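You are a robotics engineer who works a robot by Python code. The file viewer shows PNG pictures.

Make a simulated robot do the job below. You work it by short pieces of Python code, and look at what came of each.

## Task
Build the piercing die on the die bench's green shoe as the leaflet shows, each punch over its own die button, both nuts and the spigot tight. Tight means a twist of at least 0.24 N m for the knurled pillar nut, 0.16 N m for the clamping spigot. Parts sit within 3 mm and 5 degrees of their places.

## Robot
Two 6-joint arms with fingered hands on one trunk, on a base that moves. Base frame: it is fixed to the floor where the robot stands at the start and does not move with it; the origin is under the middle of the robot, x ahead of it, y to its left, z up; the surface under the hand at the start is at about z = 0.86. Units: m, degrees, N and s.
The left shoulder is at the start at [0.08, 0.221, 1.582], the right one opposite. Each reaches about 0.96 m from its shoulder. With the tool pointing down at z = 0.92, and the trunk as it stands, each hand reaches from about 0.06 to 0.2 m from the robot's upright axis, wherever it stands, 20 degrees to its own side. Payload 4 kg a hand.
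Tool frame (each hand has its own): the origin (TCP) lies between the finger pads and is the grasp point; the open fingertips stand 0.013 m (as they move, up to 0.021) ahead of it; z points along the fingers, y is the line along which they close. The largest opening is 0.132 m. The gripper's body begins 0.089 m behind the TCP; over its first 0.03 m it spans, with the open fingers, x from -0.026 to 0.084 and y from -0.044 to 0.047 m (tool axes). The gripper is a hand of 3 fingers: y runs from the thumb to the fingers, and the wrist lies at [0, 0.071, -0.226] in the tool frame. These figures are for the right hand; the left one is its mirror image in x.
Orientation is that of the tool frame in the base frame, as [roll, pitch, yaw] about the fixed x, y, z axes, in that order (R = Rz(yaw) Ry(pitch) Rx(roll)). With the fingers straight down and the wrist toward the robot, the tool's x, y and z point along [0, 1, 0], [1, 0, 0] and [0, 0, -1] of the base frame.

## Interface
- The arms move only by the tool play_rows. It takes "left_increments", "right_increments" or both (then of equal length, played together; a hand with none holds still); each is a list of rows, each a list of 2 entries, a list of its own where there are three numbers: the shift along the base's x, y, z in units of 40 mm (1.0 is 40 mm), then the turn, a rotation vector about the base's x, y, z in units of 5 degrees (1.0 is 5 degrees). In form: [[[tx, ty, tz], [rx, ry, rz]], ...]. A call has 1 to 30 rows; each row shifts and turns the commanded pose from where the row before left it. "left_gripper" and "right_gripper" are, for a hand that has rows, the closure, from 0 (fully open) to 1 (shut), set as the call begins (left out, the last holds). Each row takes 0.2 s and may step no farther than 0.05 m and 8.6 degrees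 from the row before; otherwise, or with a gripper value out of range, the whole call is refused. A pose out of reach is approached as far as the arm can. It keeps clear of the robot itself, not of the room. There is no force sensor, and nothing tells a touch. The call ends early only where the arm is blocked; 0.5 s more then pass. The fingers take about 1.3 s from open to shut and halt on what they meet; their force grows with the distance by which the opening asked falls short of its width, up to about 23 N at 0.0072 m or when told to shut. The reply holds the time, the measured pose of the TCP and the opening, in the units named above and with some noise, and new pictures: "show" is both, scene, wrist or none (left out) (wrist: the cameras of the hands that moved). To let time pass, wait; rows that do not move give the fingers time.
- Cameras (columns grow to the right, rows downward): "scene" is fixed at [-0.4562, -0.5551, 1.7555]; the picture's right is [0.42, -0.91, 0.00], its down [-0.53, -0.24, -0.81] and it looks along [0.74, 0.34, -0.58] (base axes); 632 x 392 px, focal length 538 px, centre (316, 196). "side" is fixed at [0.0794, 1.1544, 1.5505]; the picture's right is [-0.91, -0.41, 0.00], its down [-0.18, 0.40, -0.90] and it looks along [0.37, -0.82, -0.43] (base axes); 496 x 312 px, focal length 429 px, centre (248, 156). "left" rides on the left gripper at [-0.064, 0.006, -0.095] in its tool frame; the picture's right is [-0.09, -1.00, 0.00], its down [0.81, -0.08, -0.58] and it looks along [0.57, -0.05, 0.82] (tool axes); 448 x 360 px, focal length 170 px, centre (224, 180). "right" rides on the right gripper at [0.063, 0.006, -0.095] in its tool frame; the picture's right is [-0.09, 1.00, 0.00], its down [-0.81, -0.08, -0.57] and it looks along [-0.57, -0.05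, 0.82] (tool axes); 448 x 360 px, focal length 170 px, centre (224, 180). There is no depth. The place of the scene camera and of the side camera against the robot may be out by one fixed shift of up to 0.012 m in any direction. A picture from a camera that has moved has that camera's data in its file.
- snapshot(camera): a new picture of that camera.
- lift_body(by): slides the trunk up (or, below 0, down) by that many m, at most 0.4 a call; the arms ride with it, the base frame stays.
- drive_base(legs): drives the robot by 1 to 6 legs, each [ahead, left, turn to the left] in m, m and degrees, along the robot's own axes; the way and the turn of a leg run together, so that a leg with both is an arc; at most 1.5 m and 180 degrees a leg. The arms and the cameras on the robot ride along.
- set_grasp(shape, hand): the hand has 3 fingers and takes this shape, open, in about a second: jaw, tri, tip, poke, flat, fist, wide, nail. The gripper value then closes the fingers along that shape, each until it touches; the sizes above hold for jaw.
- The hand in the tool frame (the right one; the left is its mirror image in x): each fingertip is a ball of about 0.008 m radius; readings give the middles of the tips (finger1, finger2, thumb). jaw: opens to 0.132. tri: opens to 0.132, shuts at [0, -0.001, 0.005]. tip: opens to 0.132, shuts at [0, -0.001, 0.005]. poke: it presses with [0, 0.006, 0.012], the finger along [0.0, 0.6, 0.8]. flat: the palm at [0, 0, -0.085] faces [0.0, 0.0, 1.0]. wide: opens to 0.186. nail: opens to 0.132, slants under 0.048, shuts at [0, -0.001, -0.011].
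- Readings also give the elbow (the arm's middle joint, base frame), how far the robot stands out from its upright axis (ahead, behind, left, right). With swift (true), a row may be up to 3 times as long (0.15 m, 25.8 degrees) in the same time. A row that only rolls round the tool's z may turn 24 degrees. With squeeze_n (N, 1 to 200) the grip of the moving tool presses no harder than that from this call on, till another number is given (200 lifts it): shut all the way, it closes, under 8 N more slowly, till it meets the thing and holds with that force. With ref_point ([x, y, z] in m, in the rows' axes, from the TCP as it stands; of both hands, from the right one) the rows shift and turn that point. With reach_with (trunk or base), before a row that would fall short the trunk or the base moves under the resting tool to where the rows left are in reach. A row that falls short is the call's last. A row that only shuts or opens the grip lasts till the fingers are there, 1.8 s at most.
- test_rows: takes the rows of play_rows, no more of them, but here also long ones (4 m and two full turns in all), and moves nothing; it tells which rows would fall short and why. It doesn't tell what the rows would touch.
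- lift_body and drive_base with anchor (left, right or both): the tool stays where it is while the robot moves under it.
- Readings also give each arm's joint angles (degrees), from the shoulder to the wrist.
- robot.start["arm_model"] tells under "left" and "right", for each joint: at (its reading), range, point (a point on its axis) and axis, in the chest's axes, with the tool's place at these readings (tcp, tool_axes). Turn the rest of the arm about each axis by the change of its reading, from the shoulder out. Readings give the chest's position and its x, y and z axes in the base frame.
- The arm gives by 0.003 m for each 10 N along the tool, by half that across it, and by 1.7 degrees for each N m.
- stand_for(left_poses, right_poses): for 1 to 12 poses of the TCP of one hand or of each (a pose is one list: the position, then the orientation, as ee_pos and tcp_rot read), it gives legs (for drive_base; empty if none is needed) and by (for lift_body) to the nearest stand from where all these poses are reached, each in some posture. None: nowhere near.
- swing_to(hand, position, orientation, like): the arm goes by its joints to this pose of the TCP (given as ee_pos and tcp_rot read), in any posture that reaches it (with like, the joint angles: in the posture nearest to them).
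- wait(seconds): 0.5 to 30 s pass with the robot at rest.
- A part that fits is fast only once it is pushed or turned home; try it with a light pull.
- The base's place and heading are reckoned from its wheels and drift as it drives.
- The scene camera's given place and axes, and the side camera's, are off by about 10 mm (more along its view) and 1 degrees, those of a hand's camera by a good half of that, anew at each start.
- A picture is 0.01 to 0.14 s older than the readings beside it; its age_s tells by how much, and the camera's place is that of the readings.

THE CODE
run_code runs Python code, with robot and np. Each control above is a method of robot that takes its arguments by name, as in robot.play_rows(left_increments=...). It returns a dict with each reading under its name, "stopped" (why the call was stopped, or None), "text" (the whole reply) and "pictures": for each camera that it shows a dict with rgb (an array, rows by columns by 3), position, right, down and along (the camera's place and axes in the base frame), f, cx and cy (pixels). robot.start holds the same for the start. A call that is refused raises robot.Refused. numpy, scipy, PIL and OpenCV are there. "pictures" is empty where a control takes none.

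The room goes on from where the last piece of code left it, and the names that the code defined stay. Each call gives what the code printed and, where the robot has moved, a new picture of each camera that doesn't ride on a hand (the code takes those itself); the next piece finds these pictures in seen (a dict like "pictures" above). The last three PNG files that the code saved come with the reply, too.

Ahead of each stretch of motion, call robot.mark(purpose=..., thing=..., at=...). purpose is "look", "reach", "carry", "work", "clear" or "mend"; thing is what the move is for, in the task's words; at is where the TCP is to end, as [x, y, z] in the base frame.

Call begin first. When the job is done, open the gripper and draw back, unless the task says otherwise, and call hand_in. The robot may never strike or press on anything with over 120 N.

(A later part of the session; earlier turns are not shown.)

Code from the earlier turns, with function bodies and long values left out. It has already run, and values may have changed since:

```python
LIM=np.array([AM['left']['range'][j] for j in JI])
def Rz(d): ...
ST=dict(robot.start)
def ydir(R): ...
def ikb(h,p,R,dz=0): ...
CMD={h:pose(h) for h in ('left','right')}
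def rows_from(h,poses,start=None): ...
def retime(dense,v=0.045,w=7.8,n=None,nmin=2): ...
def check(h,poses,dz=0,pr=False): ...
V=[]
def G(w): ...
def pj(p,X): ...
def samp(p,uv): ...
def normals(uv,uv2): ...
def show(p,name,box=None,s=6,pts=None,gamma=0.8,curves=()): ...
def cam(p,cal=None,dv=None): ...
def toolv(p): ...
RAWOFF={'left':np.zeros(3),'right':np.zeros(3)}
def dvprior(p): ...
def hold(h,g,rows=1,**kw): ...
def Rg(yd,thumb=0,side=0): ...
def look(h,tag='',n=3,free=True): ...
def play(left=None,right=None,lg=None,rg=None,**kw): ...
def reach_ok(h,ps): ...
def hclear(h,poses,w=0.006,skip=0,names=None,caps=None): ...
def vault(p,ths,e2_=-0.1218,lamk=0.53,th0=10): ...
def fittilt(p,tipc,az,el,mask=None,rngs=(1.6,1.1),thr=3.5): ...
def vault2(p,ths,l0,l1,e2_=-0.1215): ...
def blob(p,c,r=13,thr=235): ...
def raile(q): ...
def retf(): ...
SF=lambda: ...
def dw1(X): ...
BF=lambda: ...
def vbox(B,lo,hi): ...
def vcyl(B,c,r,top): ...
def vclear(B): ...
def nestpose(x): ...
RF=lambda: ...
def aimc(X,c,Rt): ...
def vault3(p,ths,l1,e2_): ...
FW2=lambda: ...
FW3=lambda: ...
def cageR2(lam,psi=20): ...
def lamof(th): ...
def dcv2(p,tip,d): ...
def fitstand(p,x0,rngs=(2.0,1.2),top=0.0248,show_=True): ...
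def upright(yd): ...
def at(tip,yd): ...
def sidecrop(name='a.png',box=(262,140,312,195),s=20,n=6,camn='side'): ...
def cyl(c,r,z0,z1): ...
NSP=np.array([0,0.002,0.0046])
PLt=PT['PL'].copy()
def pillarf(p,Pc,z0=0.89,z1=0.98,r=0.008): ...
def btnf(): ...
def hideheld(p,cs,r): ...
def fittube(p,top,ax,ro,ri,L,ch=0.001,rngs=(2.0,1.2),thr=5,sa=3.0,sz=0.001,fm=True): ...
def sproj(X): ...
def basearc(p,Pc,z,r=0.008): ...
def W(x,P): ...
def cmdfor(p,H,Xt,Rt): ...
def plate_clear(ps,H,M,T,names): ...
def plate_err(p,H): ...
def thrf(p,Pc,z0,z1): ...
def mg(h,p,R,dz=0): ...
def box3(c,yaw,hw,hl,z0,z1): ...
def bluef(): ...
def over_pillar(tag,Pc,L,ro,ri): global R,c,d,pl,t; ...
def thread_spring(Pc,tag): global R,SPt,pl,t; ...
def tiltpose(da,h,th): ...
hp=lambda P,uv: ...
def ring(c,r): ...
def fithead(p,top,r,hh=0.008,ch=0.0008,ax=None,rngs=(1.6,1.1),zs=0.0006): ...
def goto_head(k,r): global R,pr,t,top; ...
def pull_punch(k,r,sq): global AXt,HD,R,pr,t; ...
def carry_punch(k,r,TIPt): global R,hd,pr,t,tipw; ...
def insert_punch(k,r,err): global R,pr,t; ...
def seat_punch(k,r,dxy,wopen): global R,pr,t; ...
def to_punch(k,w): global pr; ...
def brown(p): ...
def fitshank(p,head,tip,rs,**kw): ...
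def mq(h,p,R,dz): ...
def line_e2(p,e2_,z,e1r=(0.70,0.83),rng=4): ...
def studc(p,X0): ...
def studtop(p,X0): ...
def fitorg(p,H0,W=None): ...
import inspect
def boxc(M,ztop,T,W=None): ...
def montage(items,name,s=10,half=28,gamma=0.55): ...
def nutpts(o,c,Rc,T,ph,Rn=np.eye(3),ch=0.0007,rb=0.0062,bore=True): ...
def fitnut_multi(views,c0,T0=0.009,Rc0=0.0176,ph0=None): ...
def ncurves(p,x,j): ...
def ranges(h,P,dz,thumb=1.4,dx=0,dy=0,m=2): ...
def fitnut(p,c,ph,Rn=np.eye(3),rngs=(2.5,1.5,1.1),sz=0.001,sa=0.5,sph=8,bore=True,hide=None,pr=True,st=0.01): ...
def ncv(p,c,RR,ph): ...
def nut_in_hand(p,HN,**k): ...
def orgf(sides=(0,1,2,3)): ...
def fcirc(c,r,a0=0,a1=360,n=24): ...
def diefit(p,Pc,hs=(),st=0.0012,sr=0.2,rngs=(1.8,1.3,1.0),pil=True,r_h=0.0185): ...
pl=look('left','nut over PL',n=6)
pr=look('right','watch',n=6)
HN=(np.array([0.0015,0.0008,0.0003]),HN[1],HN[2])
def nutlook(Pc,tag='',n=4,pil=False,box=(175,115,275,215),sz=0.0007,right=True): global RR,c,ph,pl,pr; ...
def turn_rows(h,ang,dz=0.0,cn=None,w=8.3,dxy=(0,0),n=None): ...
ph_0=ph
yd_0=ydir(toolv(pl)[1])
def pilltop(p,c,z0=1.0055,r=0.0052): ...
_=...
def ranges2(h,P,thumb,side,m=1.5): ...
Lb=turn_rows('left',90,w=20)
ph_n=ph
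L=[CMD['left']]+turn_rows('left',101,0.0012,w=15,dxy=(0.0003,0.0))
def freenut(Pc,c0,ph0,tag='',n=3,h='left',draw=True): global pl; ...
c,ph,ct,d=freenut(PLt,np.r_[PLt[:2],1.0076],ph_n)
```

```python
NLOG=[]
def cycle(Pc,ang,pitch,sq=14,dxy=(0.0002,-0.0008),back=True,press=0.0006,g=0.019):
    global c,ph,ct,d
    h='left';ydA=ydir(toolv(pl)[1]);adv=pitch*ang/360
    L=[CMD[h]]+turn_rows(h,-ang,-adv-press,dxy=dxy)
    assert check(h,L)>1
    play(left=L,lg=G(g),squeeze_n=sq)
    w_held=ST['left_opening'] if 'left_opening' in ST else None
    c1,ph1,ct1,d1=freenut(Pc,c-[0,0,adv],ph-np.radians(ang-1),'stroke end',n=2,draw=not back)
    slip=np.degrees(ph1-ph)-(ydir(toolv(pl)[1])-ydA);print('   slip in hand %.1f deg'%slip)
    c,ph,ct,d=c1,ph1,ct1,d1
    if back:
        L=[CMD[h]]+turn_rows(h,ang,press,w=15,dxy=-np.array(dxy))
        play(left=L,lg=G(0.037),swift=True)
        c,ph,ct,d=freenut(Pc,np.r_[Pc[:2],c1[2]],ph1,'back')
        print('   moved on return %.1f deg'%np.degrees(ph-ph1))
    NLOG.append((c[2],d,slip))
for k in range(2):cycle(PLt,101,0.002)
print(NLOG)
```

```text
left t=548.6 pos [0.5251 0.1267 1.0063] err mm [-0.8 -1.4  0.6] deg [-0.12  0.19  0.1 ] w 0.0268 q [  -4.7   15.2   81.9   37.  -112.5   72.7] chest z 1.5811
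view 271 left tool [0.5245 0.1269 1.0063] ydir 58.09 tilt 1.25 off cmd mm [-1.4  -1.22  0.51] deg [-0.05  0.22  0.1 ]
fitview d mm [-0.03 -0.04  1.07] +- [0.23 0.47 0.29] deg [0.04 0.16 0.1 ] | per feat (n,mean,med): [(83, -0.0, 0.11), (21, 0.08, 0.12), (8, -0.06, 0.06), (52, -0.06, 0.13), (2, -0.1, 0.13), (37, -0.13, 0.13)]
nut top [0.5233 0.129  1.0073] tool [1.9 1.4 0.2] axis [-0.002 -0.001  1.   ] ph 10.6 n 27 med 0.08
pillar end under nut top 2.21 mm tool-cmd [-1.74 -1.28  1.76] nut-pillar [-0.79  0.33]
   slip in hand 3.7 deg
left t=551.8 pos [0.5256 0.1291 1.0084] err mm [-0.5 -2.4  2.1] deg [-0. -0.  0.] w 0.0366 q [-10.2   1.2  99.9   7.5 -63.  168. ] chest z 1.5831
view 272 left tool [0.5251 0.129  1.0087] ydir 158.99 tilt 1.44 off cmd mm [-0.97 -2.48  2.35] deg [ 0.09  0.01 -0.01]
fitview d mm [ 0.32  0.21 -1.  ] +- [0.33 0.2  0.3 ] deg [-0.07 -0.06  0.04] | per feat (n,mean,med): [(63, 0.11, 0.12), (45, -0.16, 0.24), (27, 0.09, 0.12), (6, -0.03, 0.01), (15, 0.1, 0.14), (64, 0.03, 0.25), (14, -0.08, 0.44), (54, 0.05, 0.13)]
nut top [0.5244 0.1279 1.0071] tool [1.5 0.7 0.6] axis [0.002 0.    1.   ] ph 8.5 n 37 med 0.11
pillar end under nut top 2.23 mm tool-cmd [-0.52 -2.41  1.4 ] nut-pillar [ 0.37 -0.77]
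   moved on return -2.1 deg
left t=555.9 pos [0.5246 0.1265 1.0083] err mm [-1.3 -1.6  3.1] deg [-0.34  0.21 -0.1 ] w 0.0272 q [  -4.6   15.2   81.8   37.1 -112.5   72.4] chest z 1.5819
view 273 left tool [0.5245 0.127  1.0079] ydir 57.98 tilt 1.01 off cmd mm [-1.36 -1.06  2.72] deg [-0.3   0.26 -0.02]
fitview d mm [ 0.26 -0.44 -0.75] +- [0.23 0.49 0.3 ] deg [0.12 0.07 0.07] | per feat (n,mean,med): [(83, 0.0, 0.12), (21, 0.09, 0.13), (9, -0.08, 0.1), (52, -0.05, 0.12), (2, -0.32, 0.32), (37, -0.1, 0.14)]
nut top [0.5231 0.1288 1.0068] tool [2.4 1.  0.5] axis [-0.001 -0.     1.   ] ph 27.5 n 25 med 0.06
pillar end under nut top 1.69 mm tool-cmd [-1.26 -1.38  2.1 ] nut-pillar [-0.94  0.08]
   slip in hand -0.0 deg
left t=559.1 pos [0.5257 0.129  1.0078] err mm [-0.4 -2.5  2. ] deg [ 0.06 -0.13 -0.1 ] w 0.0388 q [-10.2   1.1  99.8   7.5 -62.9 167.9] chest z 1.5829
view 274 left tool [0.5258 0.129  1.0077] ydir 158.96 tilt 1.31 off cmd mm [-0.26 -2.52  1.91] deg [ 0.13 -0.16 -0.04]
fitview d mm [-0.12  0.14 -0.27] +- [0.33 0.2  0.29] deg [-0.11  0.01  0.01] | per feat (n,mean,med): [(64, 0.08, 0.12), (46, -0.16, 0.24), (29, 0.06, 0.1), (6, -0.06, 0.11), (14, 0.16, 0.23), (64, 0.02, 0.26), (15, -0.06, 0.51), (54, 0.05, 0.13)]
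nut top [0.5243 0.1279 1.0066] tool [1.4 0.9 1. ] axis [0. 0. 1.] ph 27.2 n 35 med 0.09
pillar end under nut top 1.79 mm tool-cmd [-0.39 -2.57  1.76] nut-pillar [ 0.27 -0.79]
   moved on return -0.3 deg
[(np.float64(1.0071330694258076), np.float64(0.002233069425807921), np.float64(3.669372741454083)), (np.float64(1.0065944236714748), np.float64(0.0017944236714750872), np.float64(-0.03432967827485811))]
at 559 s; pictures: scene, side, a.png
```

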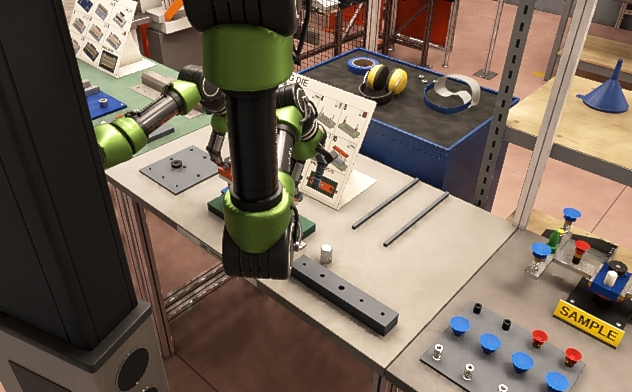

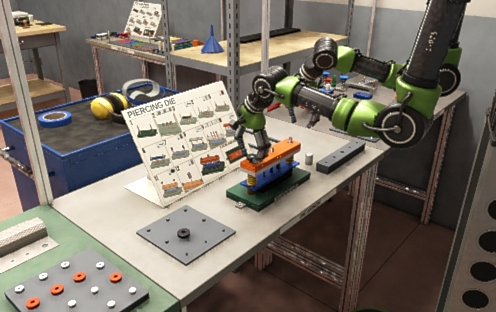

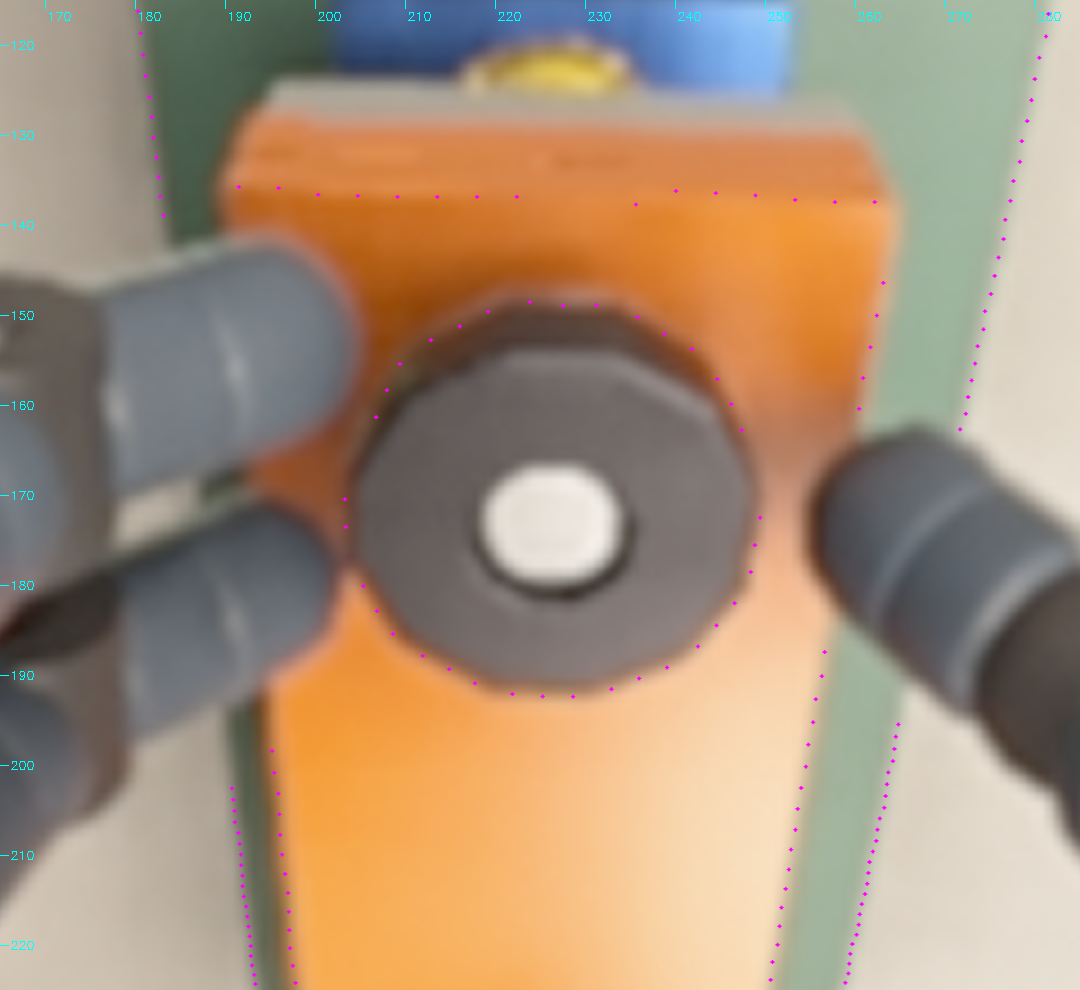

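```python
import io,contextlib
def cycle(Pc,ang,pitch=0.00175,sq=14,dxy=(0.0002,-0.0008),back=True,press=0.0004,g=0.019,zt=0.0007,stop=9,verbose=False):
    global c,ph,ct,d
    h='left';t,R=toolv(pl);ydA=ydir(R);adv=pitch*ang/360;buf=io.StringIO()
    corr=R@(ct-[0.0016,0.0009,zt])*0.6;corr=np.clip(corr,-0.001,0.001)
    with contextlib.redirect_stdout(buf):
        L=[CMD[h]]+turn_rows(h,-ang,-adv-press,dxy=dxy)
        assert check(h,L)>1
        play(left=L,lg=G(g),squeeze_n=sq)
        c1,ph1,ct1,d1=freenut(Pc,c-[0,0,adv],ph-np.radians(ang-1),'stroke end',n=2)
        t1,R1=toolv(pl);slip=np.degrees(ph1-ph)-(ydir(R1)-ydA);lag=ydir(R1)-ydir(CMD[h][1]);q1=_
        c,ph,ct,d=c1,ph1,ct1,d1;msg='end: top %.4f depth %.2f slip %.1f yawlag %.2f ct %s'%(c1[2],d1*1e3,slip,lag,np.round(ct1*1e3,1))
        seated=abs(slip)>stop or lag>0.45
        if back and not seated:
            L=[CMD[h]]+turn_rows(h,ang,press+corr[2],w=15,dxy=corr[:2]-np.array(dxy))
            play(left=L,lg=G(0.037),swift=True)
            c,ph,ct,d=freenut(Pc,np.r_[Pc[:2],c1[2]],ph1,'back')
            msg+=' | back: top %.4f depth %.2f moved %.1f ct %s'%(c[2],d*1e3,np.degrees(ph-ph1),np.round(ct*1e3,1))
    print(msg)
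    if verbose:print(buf.getvalue())
    NLOG.append((c[2],d,slip));return seated
def pilltop(p,c,r=0.0052):
    o=cam(p)[0];az=np.degrees(np.arctan2(*(o-c)[1::-1]));best=[]
    zs=np.arange(1.002,1.008,0.0001)
    for z in zs:
        P,T=fcirc(np.r_[c[:2],z],r,az+140,az+220,11);uv=pj(p,P);nr=normals(uv,pj(p,P+1e-4*T));cc=pj(p,np.r_[c[:2],z][None])[0];nr*=np.sign(((uv-cc)*nr).sum(1))[:,None]
        best.append((samp(p,uv-0.5*nr)-samp(p,uv+0.5*nr)).sum())
    return c[2]-zs[int(np.argmax(best))]
for k in range(5):
    if cycle(PLt,101):break
```

```text
end: top 1.0063 depth 1.55 slip 1.5 yawlag -0.22 ct [2.7 1.4 0.5] | back: top 1.0063 depth 1.30 moved 1.2 ct [ 1.3  1.2 -1. ]
end: top 1.0060 depth 0.99 slip -0.4 yawlag -0.04 ct [ 1.8  1.  -0.8] | back: top 1.0057 depth 0.87 moved -0.6 ct [1.2 0.6 0.5]
end: top 1.0053 depth 0.46 slip 3.3 yawlag -0.12 ct [1.5 0.8 0.5] | back: top 1.0051 depth 0.37 moved -1.1 ct [1.7 0.3 0.7]
end: top 1.0039 depth -0.16 slip 1.9 yawlag -0.12 ct [2.3 0.6 1.3] | back: top 1.0047 depth -0.10 moved 0.0 ct [ 1.3  1.3 -0.1]
end: top 1.0041 depth -0.42 slip -1.1 yawlag -0.12 ct [ 2.3  1.6 -0. ] | back: top 1.0040 depth -0.61 moved -0.8 ct [ 1.9  0.8 -0.1]
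at 596 s; pictures: scene, side, a.png
```

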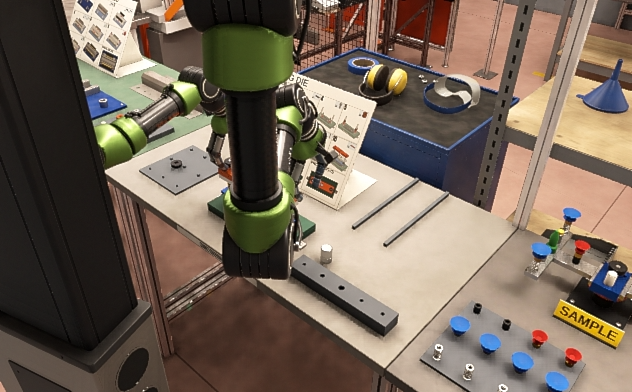

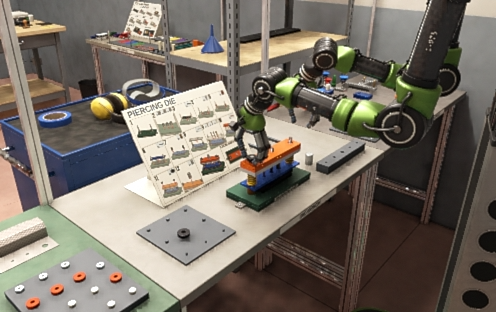

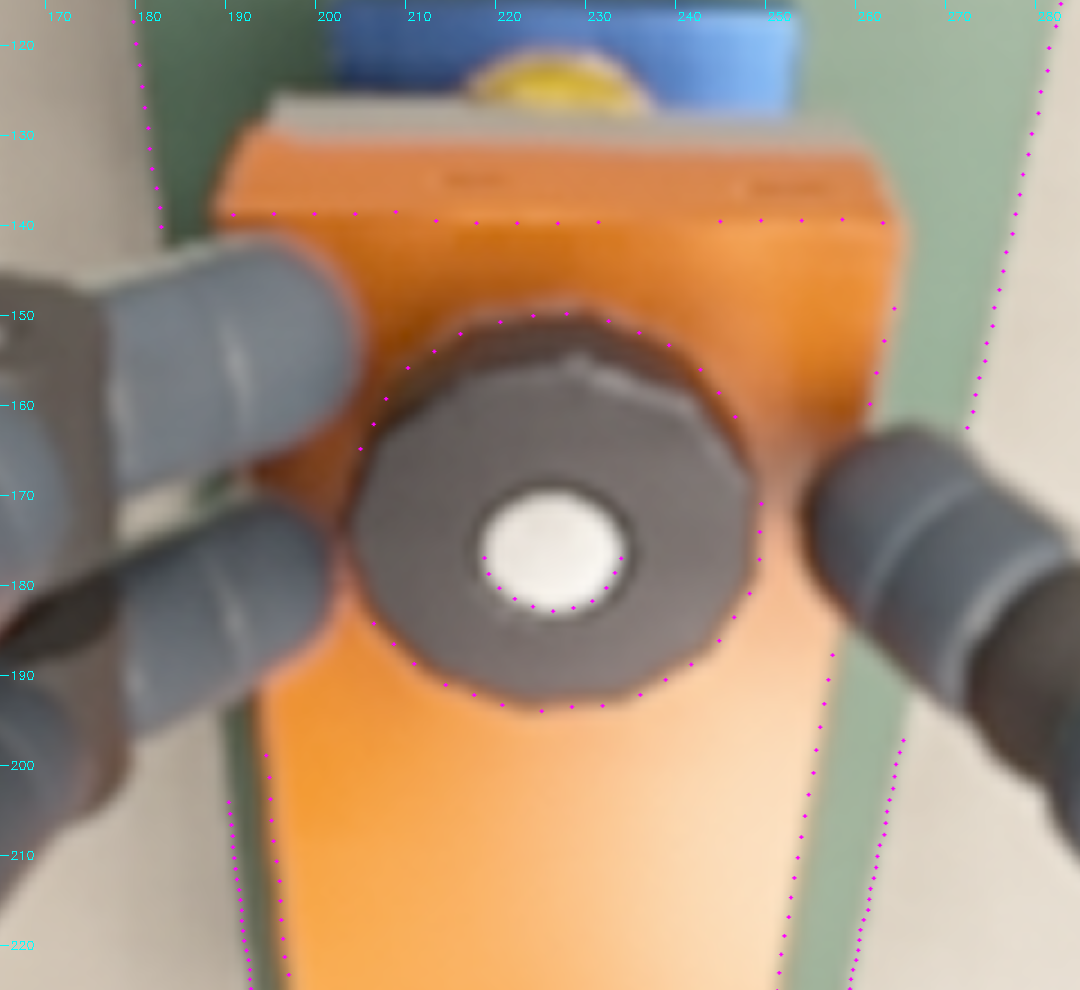

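```python
def freenut(Pc,c0,ph0,tag='',n=3,h='left',draw=True):
    global pl
    p=look(h,tag,n=n);pl=p
    e=diefit(p,Pc,[c0-[0,0,0.002],c0-[0,0,0.009]],pil=False);c,RR,ph,ee,_=fitnut(p,c0,ph0,sa=0.3,sz=0.0005,bore=c0[2]>1.0062)
    t,R=toolv(p);d=pilltop(p,c);print('pillar end under nut top %.2f mm'%(d*1e3),'tool-cmd',np.round((t-CMD[h][0])*1e3,2),'nut-pillar',np.round((c-Pc)[:2]*1e3,2))
    if draw:show(p,'a.png',(165,115,285,225),9,gamma=0.6,pts=np.r_[e,ee])
    return c,ph,R.T@(c-t),d
def watch(Pc,n=5):
    global pr
    dv=pr['dv'].copy();pr=look('right','watch',n=n);pr['dv']=dv;uv=pj(pr,np.r_[Pc[:2],1.0][None])[0].astype(int)
    show(pr,'b.png',(uv[0]-25,uv[1]-22,uv[0]+25,uv[1]+20),20,gamma=0.6)
for k in range(4):
    if cycle(PLt,101):break
watch(PLt)
```

```text
end: top 1.0040 depth -0.64 slip 5.4 yawlag 0.04 ct [3.  0.8 0.1] | back: top 1.0038 depth -0.76 moved -1.2 ct [ 1.2  0.9 -0.4]
end: top 1.0034 depth -1.25 slip 1.5 yawlag 0.06 ct [ 1.6  1.  -0.1] | back: top 1.0033 depth -1.28 moved 1.8 ct [1.5 1.2 0.5]
end: top 1.0029 depth -2.47 slip 1.0 yawlag 0.14 ct [2.1 1.  0.3] | back: top 1.0029 depth -1.96 moved -0.8 ct [ 1.5  0.7 -0.3]
end: top 1.0027 depth -2.92 slip 0.3 yawlag 0.00 ct [1.9 1.  0. ] | back: top 1.0024 depth -2.44 moved -0.7 ct [1.2 1.  0.4]
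view 293 right tool [ 0.4528 -0.1174  1.0389] ydir 163.21 tilt 2.10 off cmd mm [-0.13 -1.7  -1.1 ] deg [ 0.32 -0.57 -0.01]
at 625 s; pictures: scene, side, a.png, b.png
```

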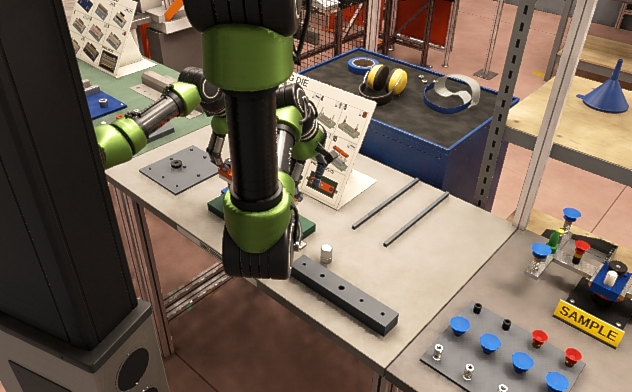

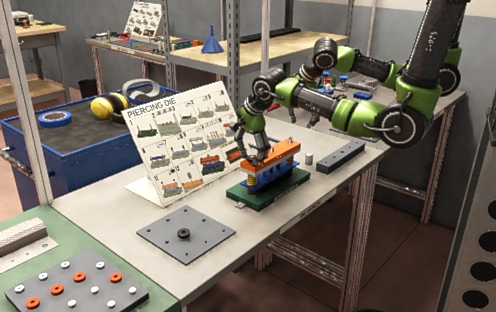

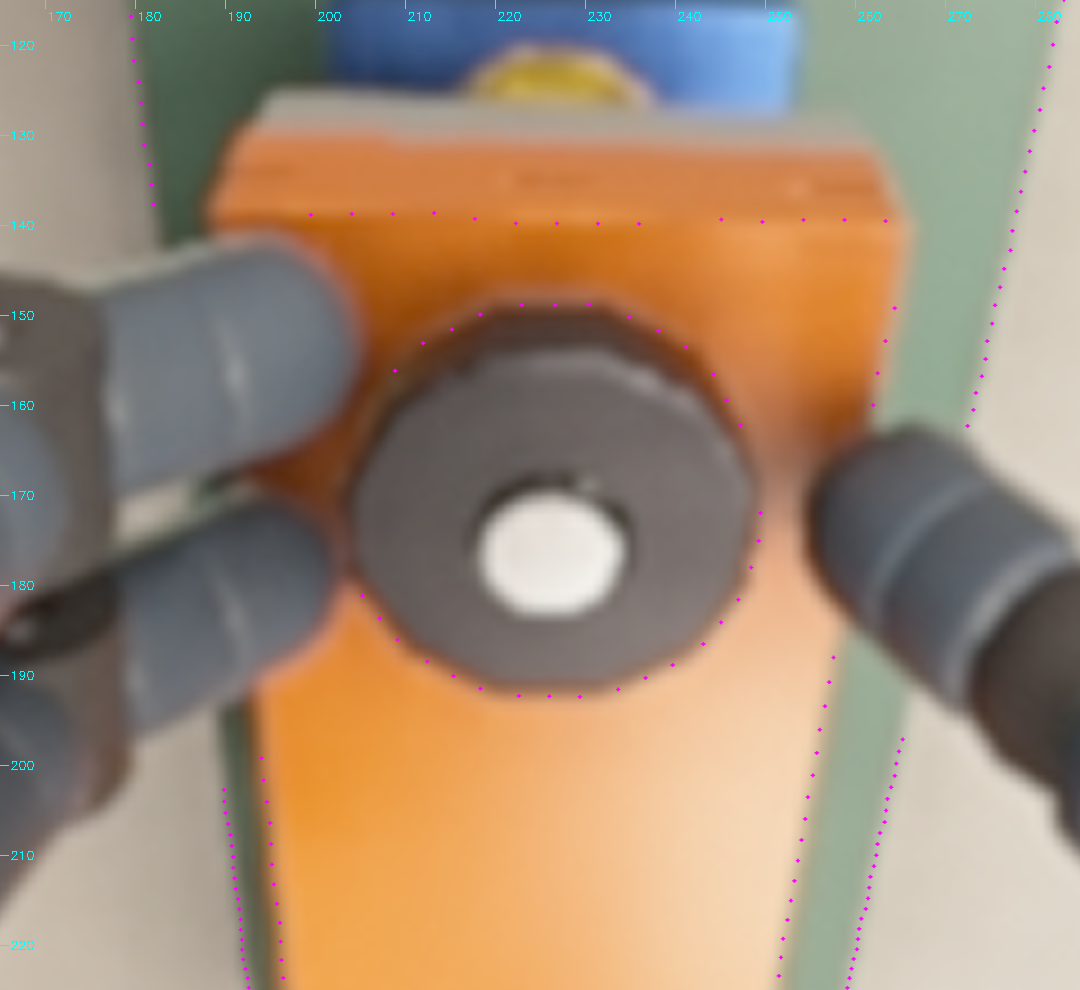

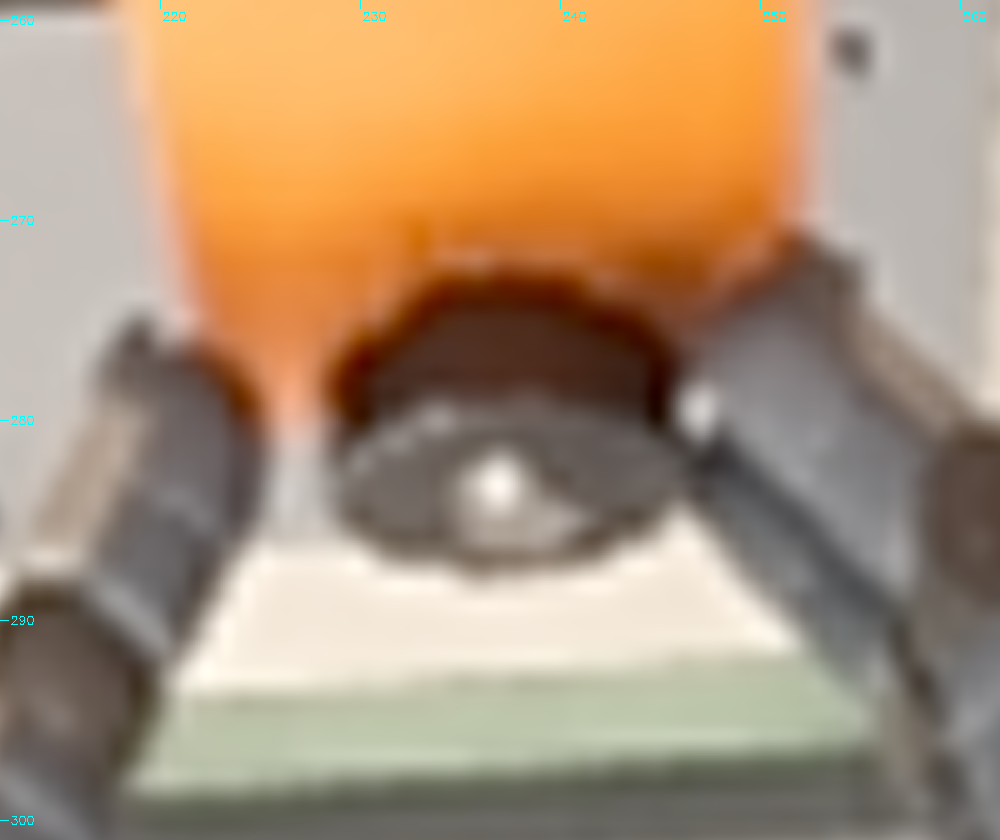

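```python
for k in range(3):
    if cycle(PLt,101,zt=0.0012):break
watch(PLt)
```

```text
end: top 1.0025 depth -3.27 slip 1.4 yawlag 0.13 ct [ 2.   1.1 -0. ] | back: top 1.0022 depth -2.87 moved 1.6 ct [1.1 0.6 0.2]
end: top 1.0017 depth -3.49 slip 1.1 yawlag -0.01 ct [1.9 0.8 0.1] | back: top 1.0016 depth -3.41 moved 0.2 ct [1.5 0.6 0.1]
end: top 1.0011 depth -4.06 slip 4.7 yawlag 0.39 ct [1.9 1.3 0.5] | back: top 1.0011 depth -3.84 moved 0.3 ct [1.5 1.2 0.8]
view 300 right tool [ 0.4528 -0.1174  1.039 ] ydir 163.21 tilt 2.10 off cmd mm [-0.13 -1.7  -1.05] deg [ 0.32 -0.57 -0.01]
at 651 s; pictures: scene, side, a.png, b.png
```

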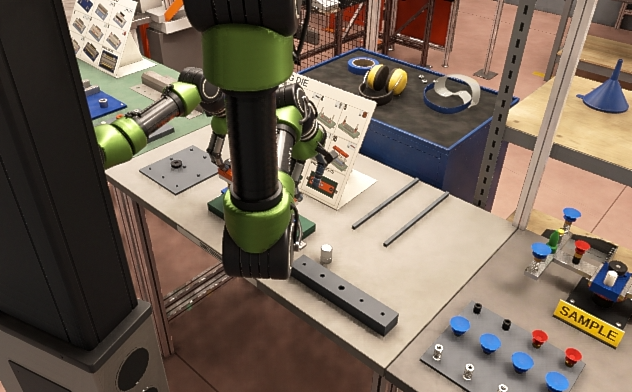

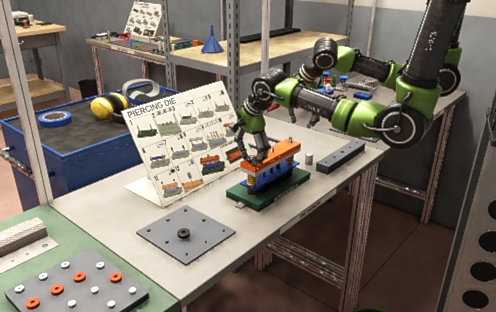

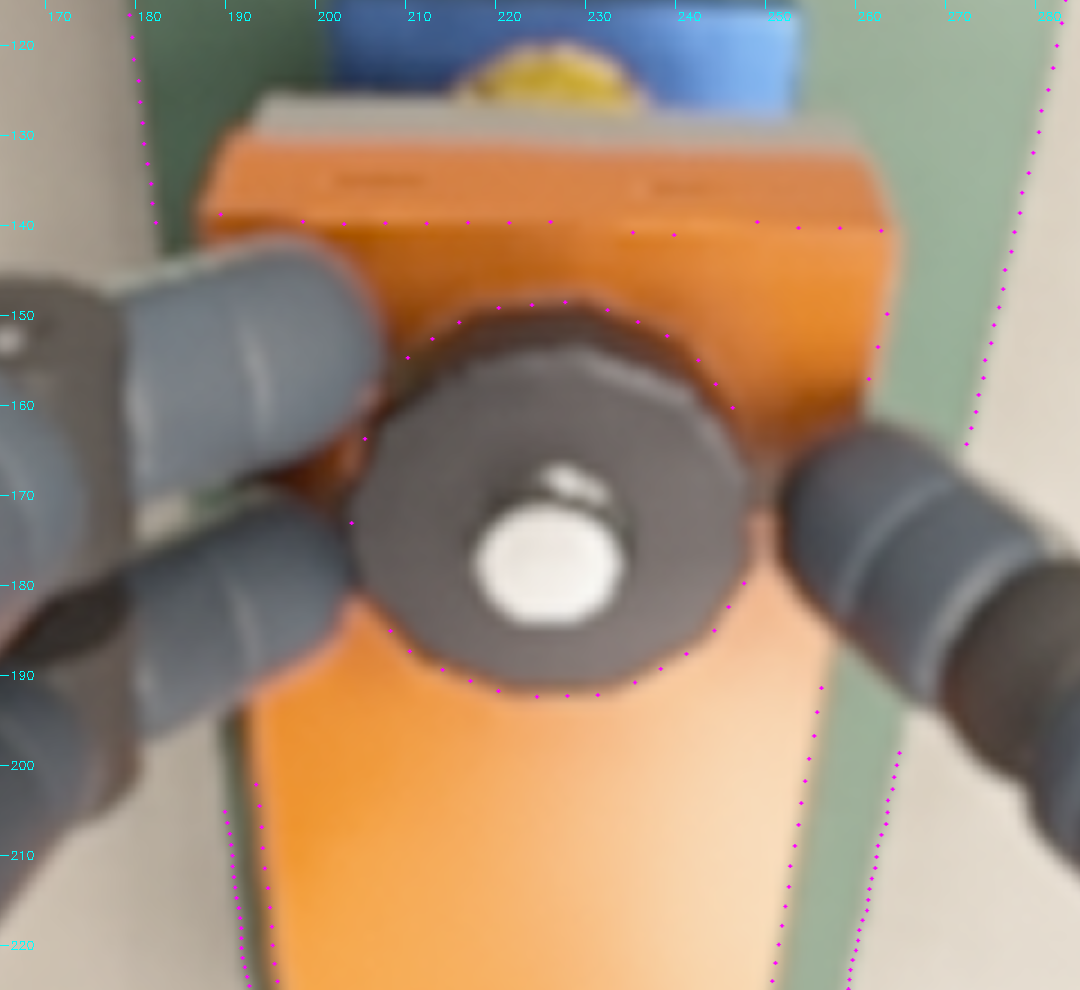

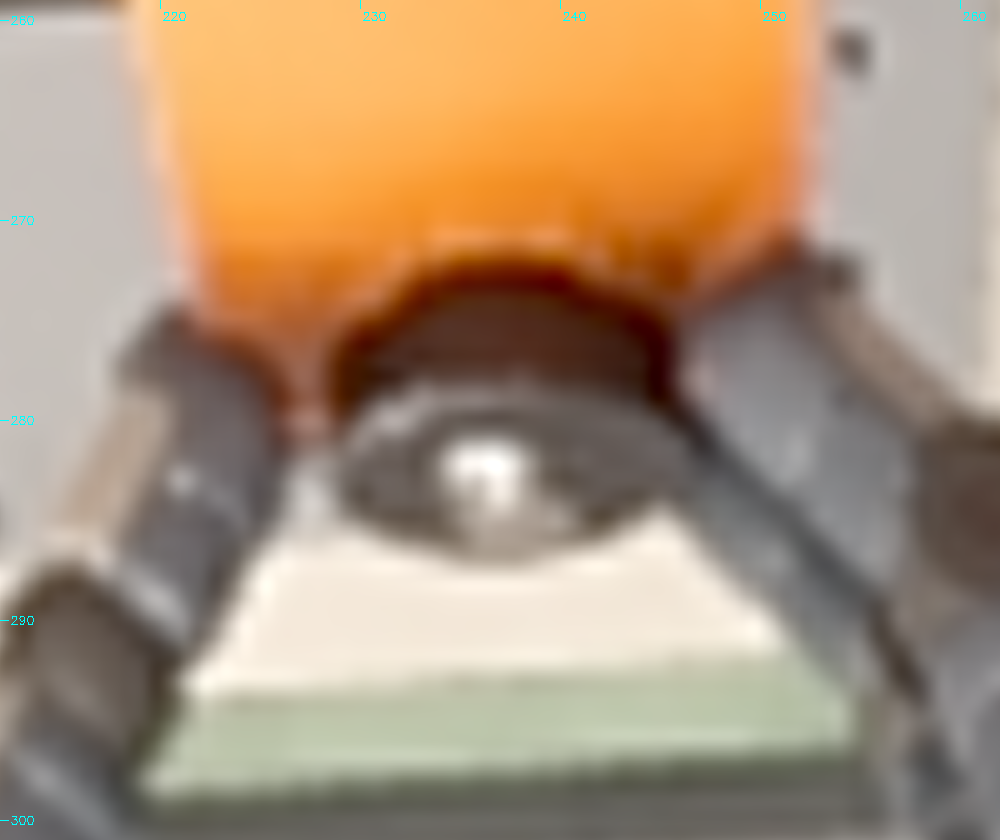

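```python
print({k:v for k,v in ST.items() if k.startswith('left') and 'joint' not in k})
def fitphase(p,c0,fit=None):
    fit=fit or (lambda ph0:fitnut(p,c0,ph0,sa=0.3,sz=0.0005,bore=False,pr=False))
    out=[fit(np.radians(a)) for a in(0,10,20)];return min(out,key=lambda o:o[4])
def tighten(Pc,ang,first=False):
    global c,ph,ct,pl
    h='left';yd0=ydir(toolv(pl)[1]);ph0=ph
    L=([CMD[h]] if first else [])+turn_rows(h,-ang,0,w=6,dxy=np.array([0.0002,-0.0008])*ang/101)
    assert check(h,L)>1
    play(left=L,lg=1.0 if first else None,squeeze_n=200)
    pl=look(h,'tighten',n=3);e=diefit(pl,Pc,[c-[0,0,0.002],c-[0,0,0.009]],pil=False)
    c,RR,ph,ee,_=fitphase(pl,c);t,R=toolv(pl);ct=R.T@(c-t)
    dn=(np.degrees(ph0-ph)+2.5)%30-2.5
    print('hand turned %.1f nut turned %.1f yawlag %.2f top %.4f depth %.2f ct %s'%(yd0-ydir(R),dn,ydir(R)-ydir(CMD[h][1]),c[2],pilltop(pl,c)*1e3,np.round(ct*1e3,1)),np.round(np.array(ST['left_fingertips'])*1e3,1).tolist())
    show(pl,'a.png',(165,115,285,225),9,gamma=0.6,pts=ee);return dn
robot.mark(purpose='work',thing='knurled pillar nut',at=[float(x) for x in CMD['left'][0]])
tighten(PLt,24,True)
```

```text
{'left_ee_pos': [0.5263, 0.1292, 1.0024], 'left_tcp_rot': [178.6, -0.3, -110.7], 'left_grip_width': 0.0339, 'left_shape': 'jaw', 'left_fingertips': [[-0.012, 0.0242, 0.0052], [0.0125, 0.0249, 0.0045], [-0.0003, -0.0243, 0.0036]], 'left_elbow': [0.1263, 0.2134, 1.2064]}
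left t=654.1 pos [0.5256 0.1285 1.0011] err mm [-1.8 -3.3 -3.8] deg [-0.07 -0.07  0.4 ] w 0.0248 q [ -6.6   2.8  96.8  24.3 -69.1 139.5] chest z 1.5824
view 301 left tool [0.5258 0.1282 1.001 ] ydir 135.45 tilt 1.31 off cmd mm [-1.63 -3.63 -3.9 ] deg [-0.09 -0.04  0.45]
fitview d mm [-0.37 -0.6   0.12] +- [0.3  0.2  0.26] deg [0.08 0.03 0.17] | per feat (n,mean,med): [(49, 0.0, 0.11), (12, -0.06, 0.14), (18, 0.02, 0.1), (2, 0.28, 0.28), (12, 0.03, 0.33), (27, -0.13, 0.35), (8, -0.04, 0.13), (59, -0.01, 0.14)]
hand turned 23.6 nut turned 11.1 yawlag 0.62 top 1.0009 depth -4.11 ct [0.8 1.4 0.2] [[-12.5, 17.0, 3.8], [11.9, 17.1, 4.3], [-0.1, -18.2, 1.6]]
at 654 s; pictures: scene, side, a.png
```

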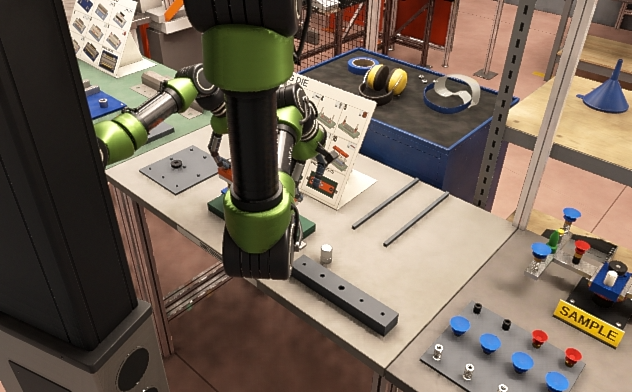

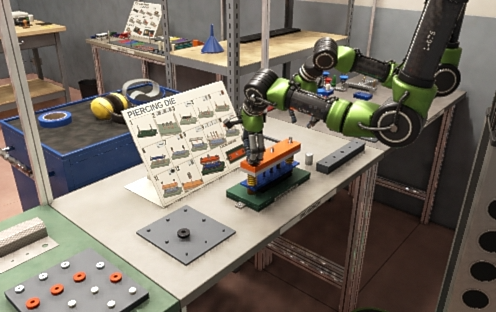

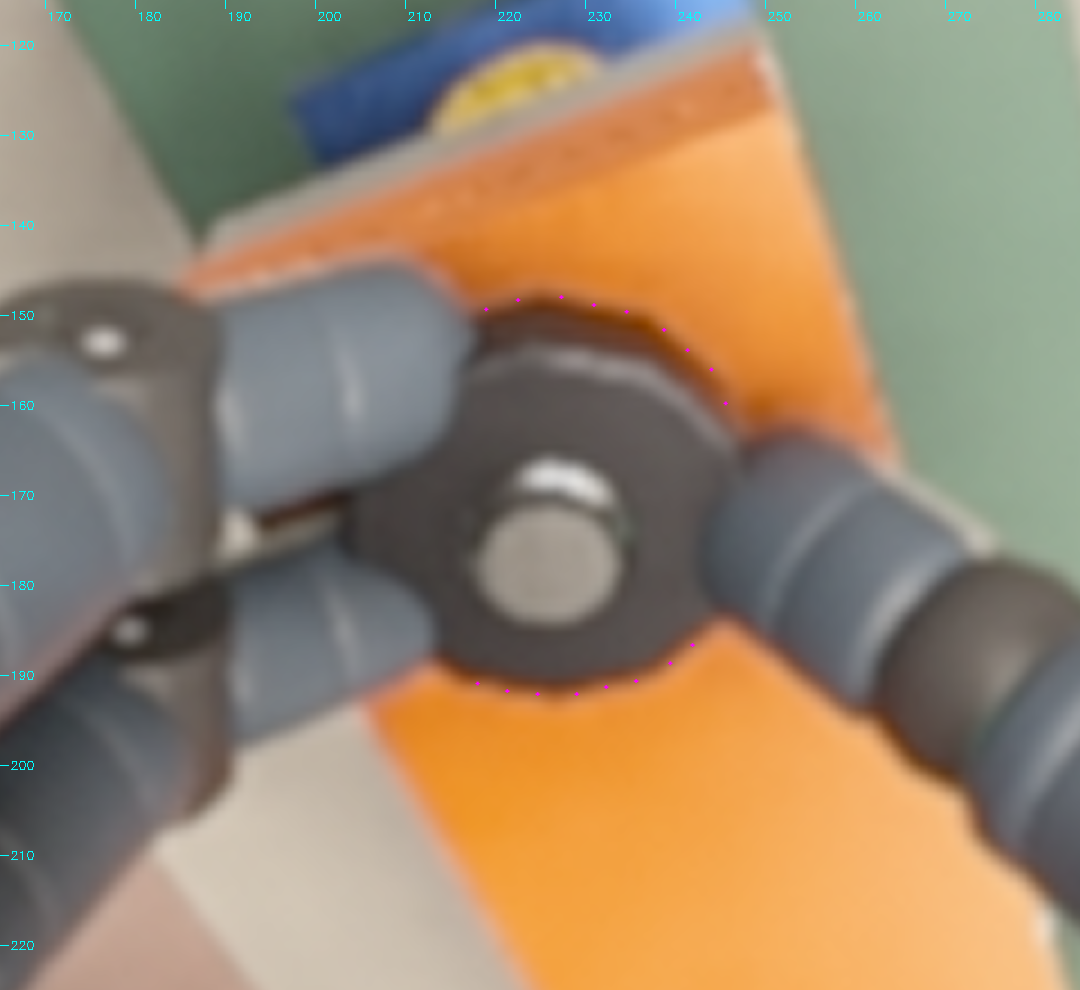

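```python
tighten(PLt,20);watch(PLt)
```

```text
left t=655.6 pos [0.5234 0.1277 1.0008] err mm [-4.1 -3.3 -4.1] deg [-0.17  0.36  0.9 ] w 0.0247 q [ -4.7   5.5  93.6  33.4 -79.2 120.2] chest z 1.583
view 302 left tool [0.5242 0.1274 1.0012] ydir 115.94 tilt 1.40 off cmd mm [-3.34 -3.62 -3.73] deg [-0.23  0.35  0.95]
fitview d mm [-1.53  0.28 -1.29] +- [0.23 0.26 0.33] deg [-0.32 -0.21  0.28] | per feat (n,mean,med): [(84, 0.29, 0.26), (6, -0.13, 0.13), (38, 0.25, 0.5), (17, 0.12, 0.13), (7, -0.27, 0.28), (44, 0.14, 0.12)]
hand turned 19.4 nut turned 13.8 yawlag 1.23 top 0.9996 depth -4.12 ct [0.  1.5 0.3] [[-12.5, 17.0, 3.8], [12.0, 16.0, 3.6], [-0.1, -18.2, 1.6]]
view 303 right tool [ 0.452  -0.1181  1.0392] ydir 163.21 tilt 2.09 off cmd mm [-0.93 -2.45 -0.85] deg [ 0.32 -0.58 -0.01]
at 656 s; pictures: scene, side, a.png, b.png
```

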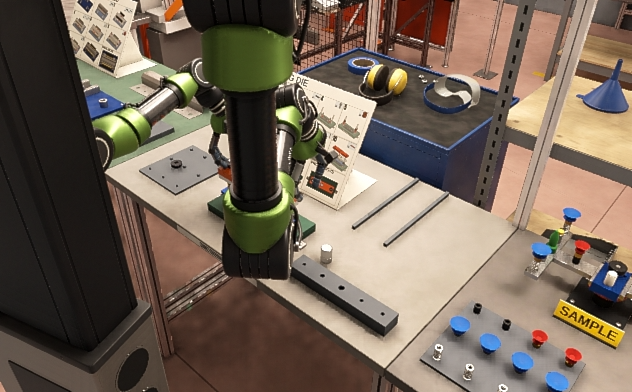

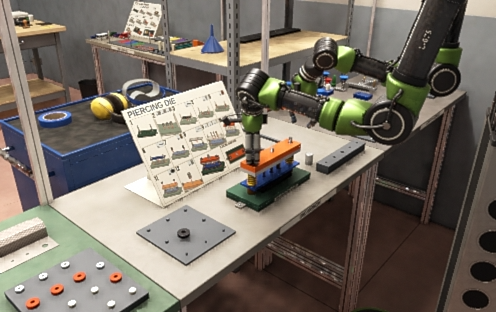

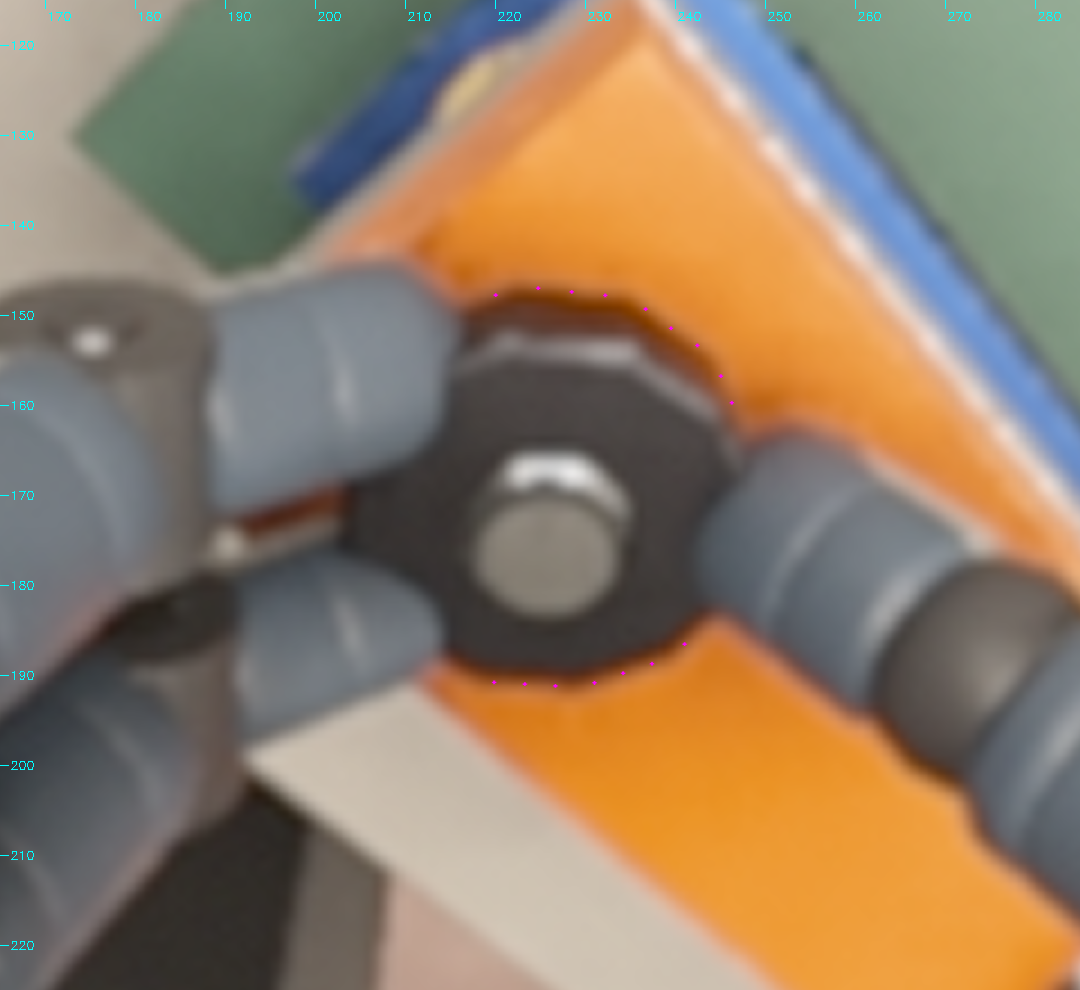

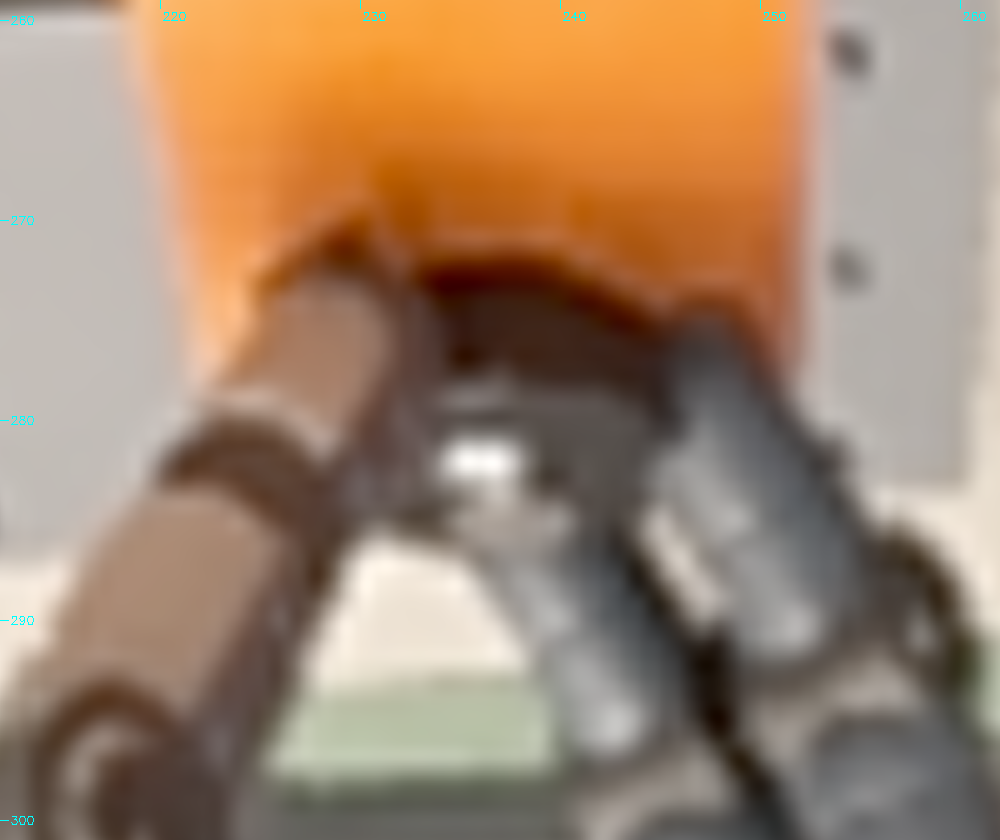

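```python
robot.mark(purpose='clear',thing='knurled pillar nut',at=[float(x) for x in CMD['left'][0]])
phL=ph
hold('left',G(0.040))
pl=look('left','nut released',n=4);e=diefit(pl,PLt,[c-[0,0,0.002],c-[0,0,0.009]],pil=False,rngs=(2.5,1.6,1.1))
cL,RR,phL2,ee,_=fitphase(pl,np.r_[PLt[:2],1.001]);print(cL,np.degrees(phL)%30,np.degrees(phL2)%30,pilltop(pl,cL))
show(pl,'a.png',(165,115,285,225),9,gamma=0.6,pts=np.r_[e,ee])
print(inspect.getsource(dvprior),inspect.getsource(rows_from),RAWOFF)
```

```text
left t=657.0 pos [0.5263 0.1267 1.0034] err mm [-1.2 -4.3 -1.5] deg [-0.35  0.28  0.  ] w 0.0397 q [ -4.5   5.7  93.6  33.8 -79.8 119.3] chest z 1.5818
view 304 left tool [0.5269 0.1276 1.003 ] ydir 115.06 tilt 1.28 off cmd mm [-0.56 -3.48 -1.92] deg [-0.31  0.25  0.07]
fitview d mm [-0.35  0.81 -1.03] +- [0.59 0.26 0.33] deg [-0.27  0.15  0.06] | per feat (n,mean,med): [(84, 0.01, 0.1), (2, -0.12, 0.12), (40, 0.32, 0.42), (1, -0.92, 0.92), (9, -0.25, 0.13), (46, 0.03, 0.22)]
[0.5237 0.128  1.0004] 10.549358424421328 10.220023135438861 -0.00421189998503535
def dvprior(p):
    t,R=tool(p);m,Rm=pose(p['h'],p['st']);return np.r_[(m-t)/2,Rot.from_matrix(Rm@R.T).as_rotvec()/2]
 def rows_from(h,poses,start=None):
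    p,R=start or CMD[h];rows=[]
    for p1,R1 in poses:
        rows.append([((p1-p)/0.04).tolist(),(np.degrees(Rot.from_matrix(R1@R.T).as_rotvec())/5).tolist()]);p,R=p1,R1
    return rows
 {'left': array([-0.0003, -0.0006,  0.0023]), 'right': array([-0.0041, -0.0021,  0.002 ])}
at 657 s; pictures: scene, side, a.png
```

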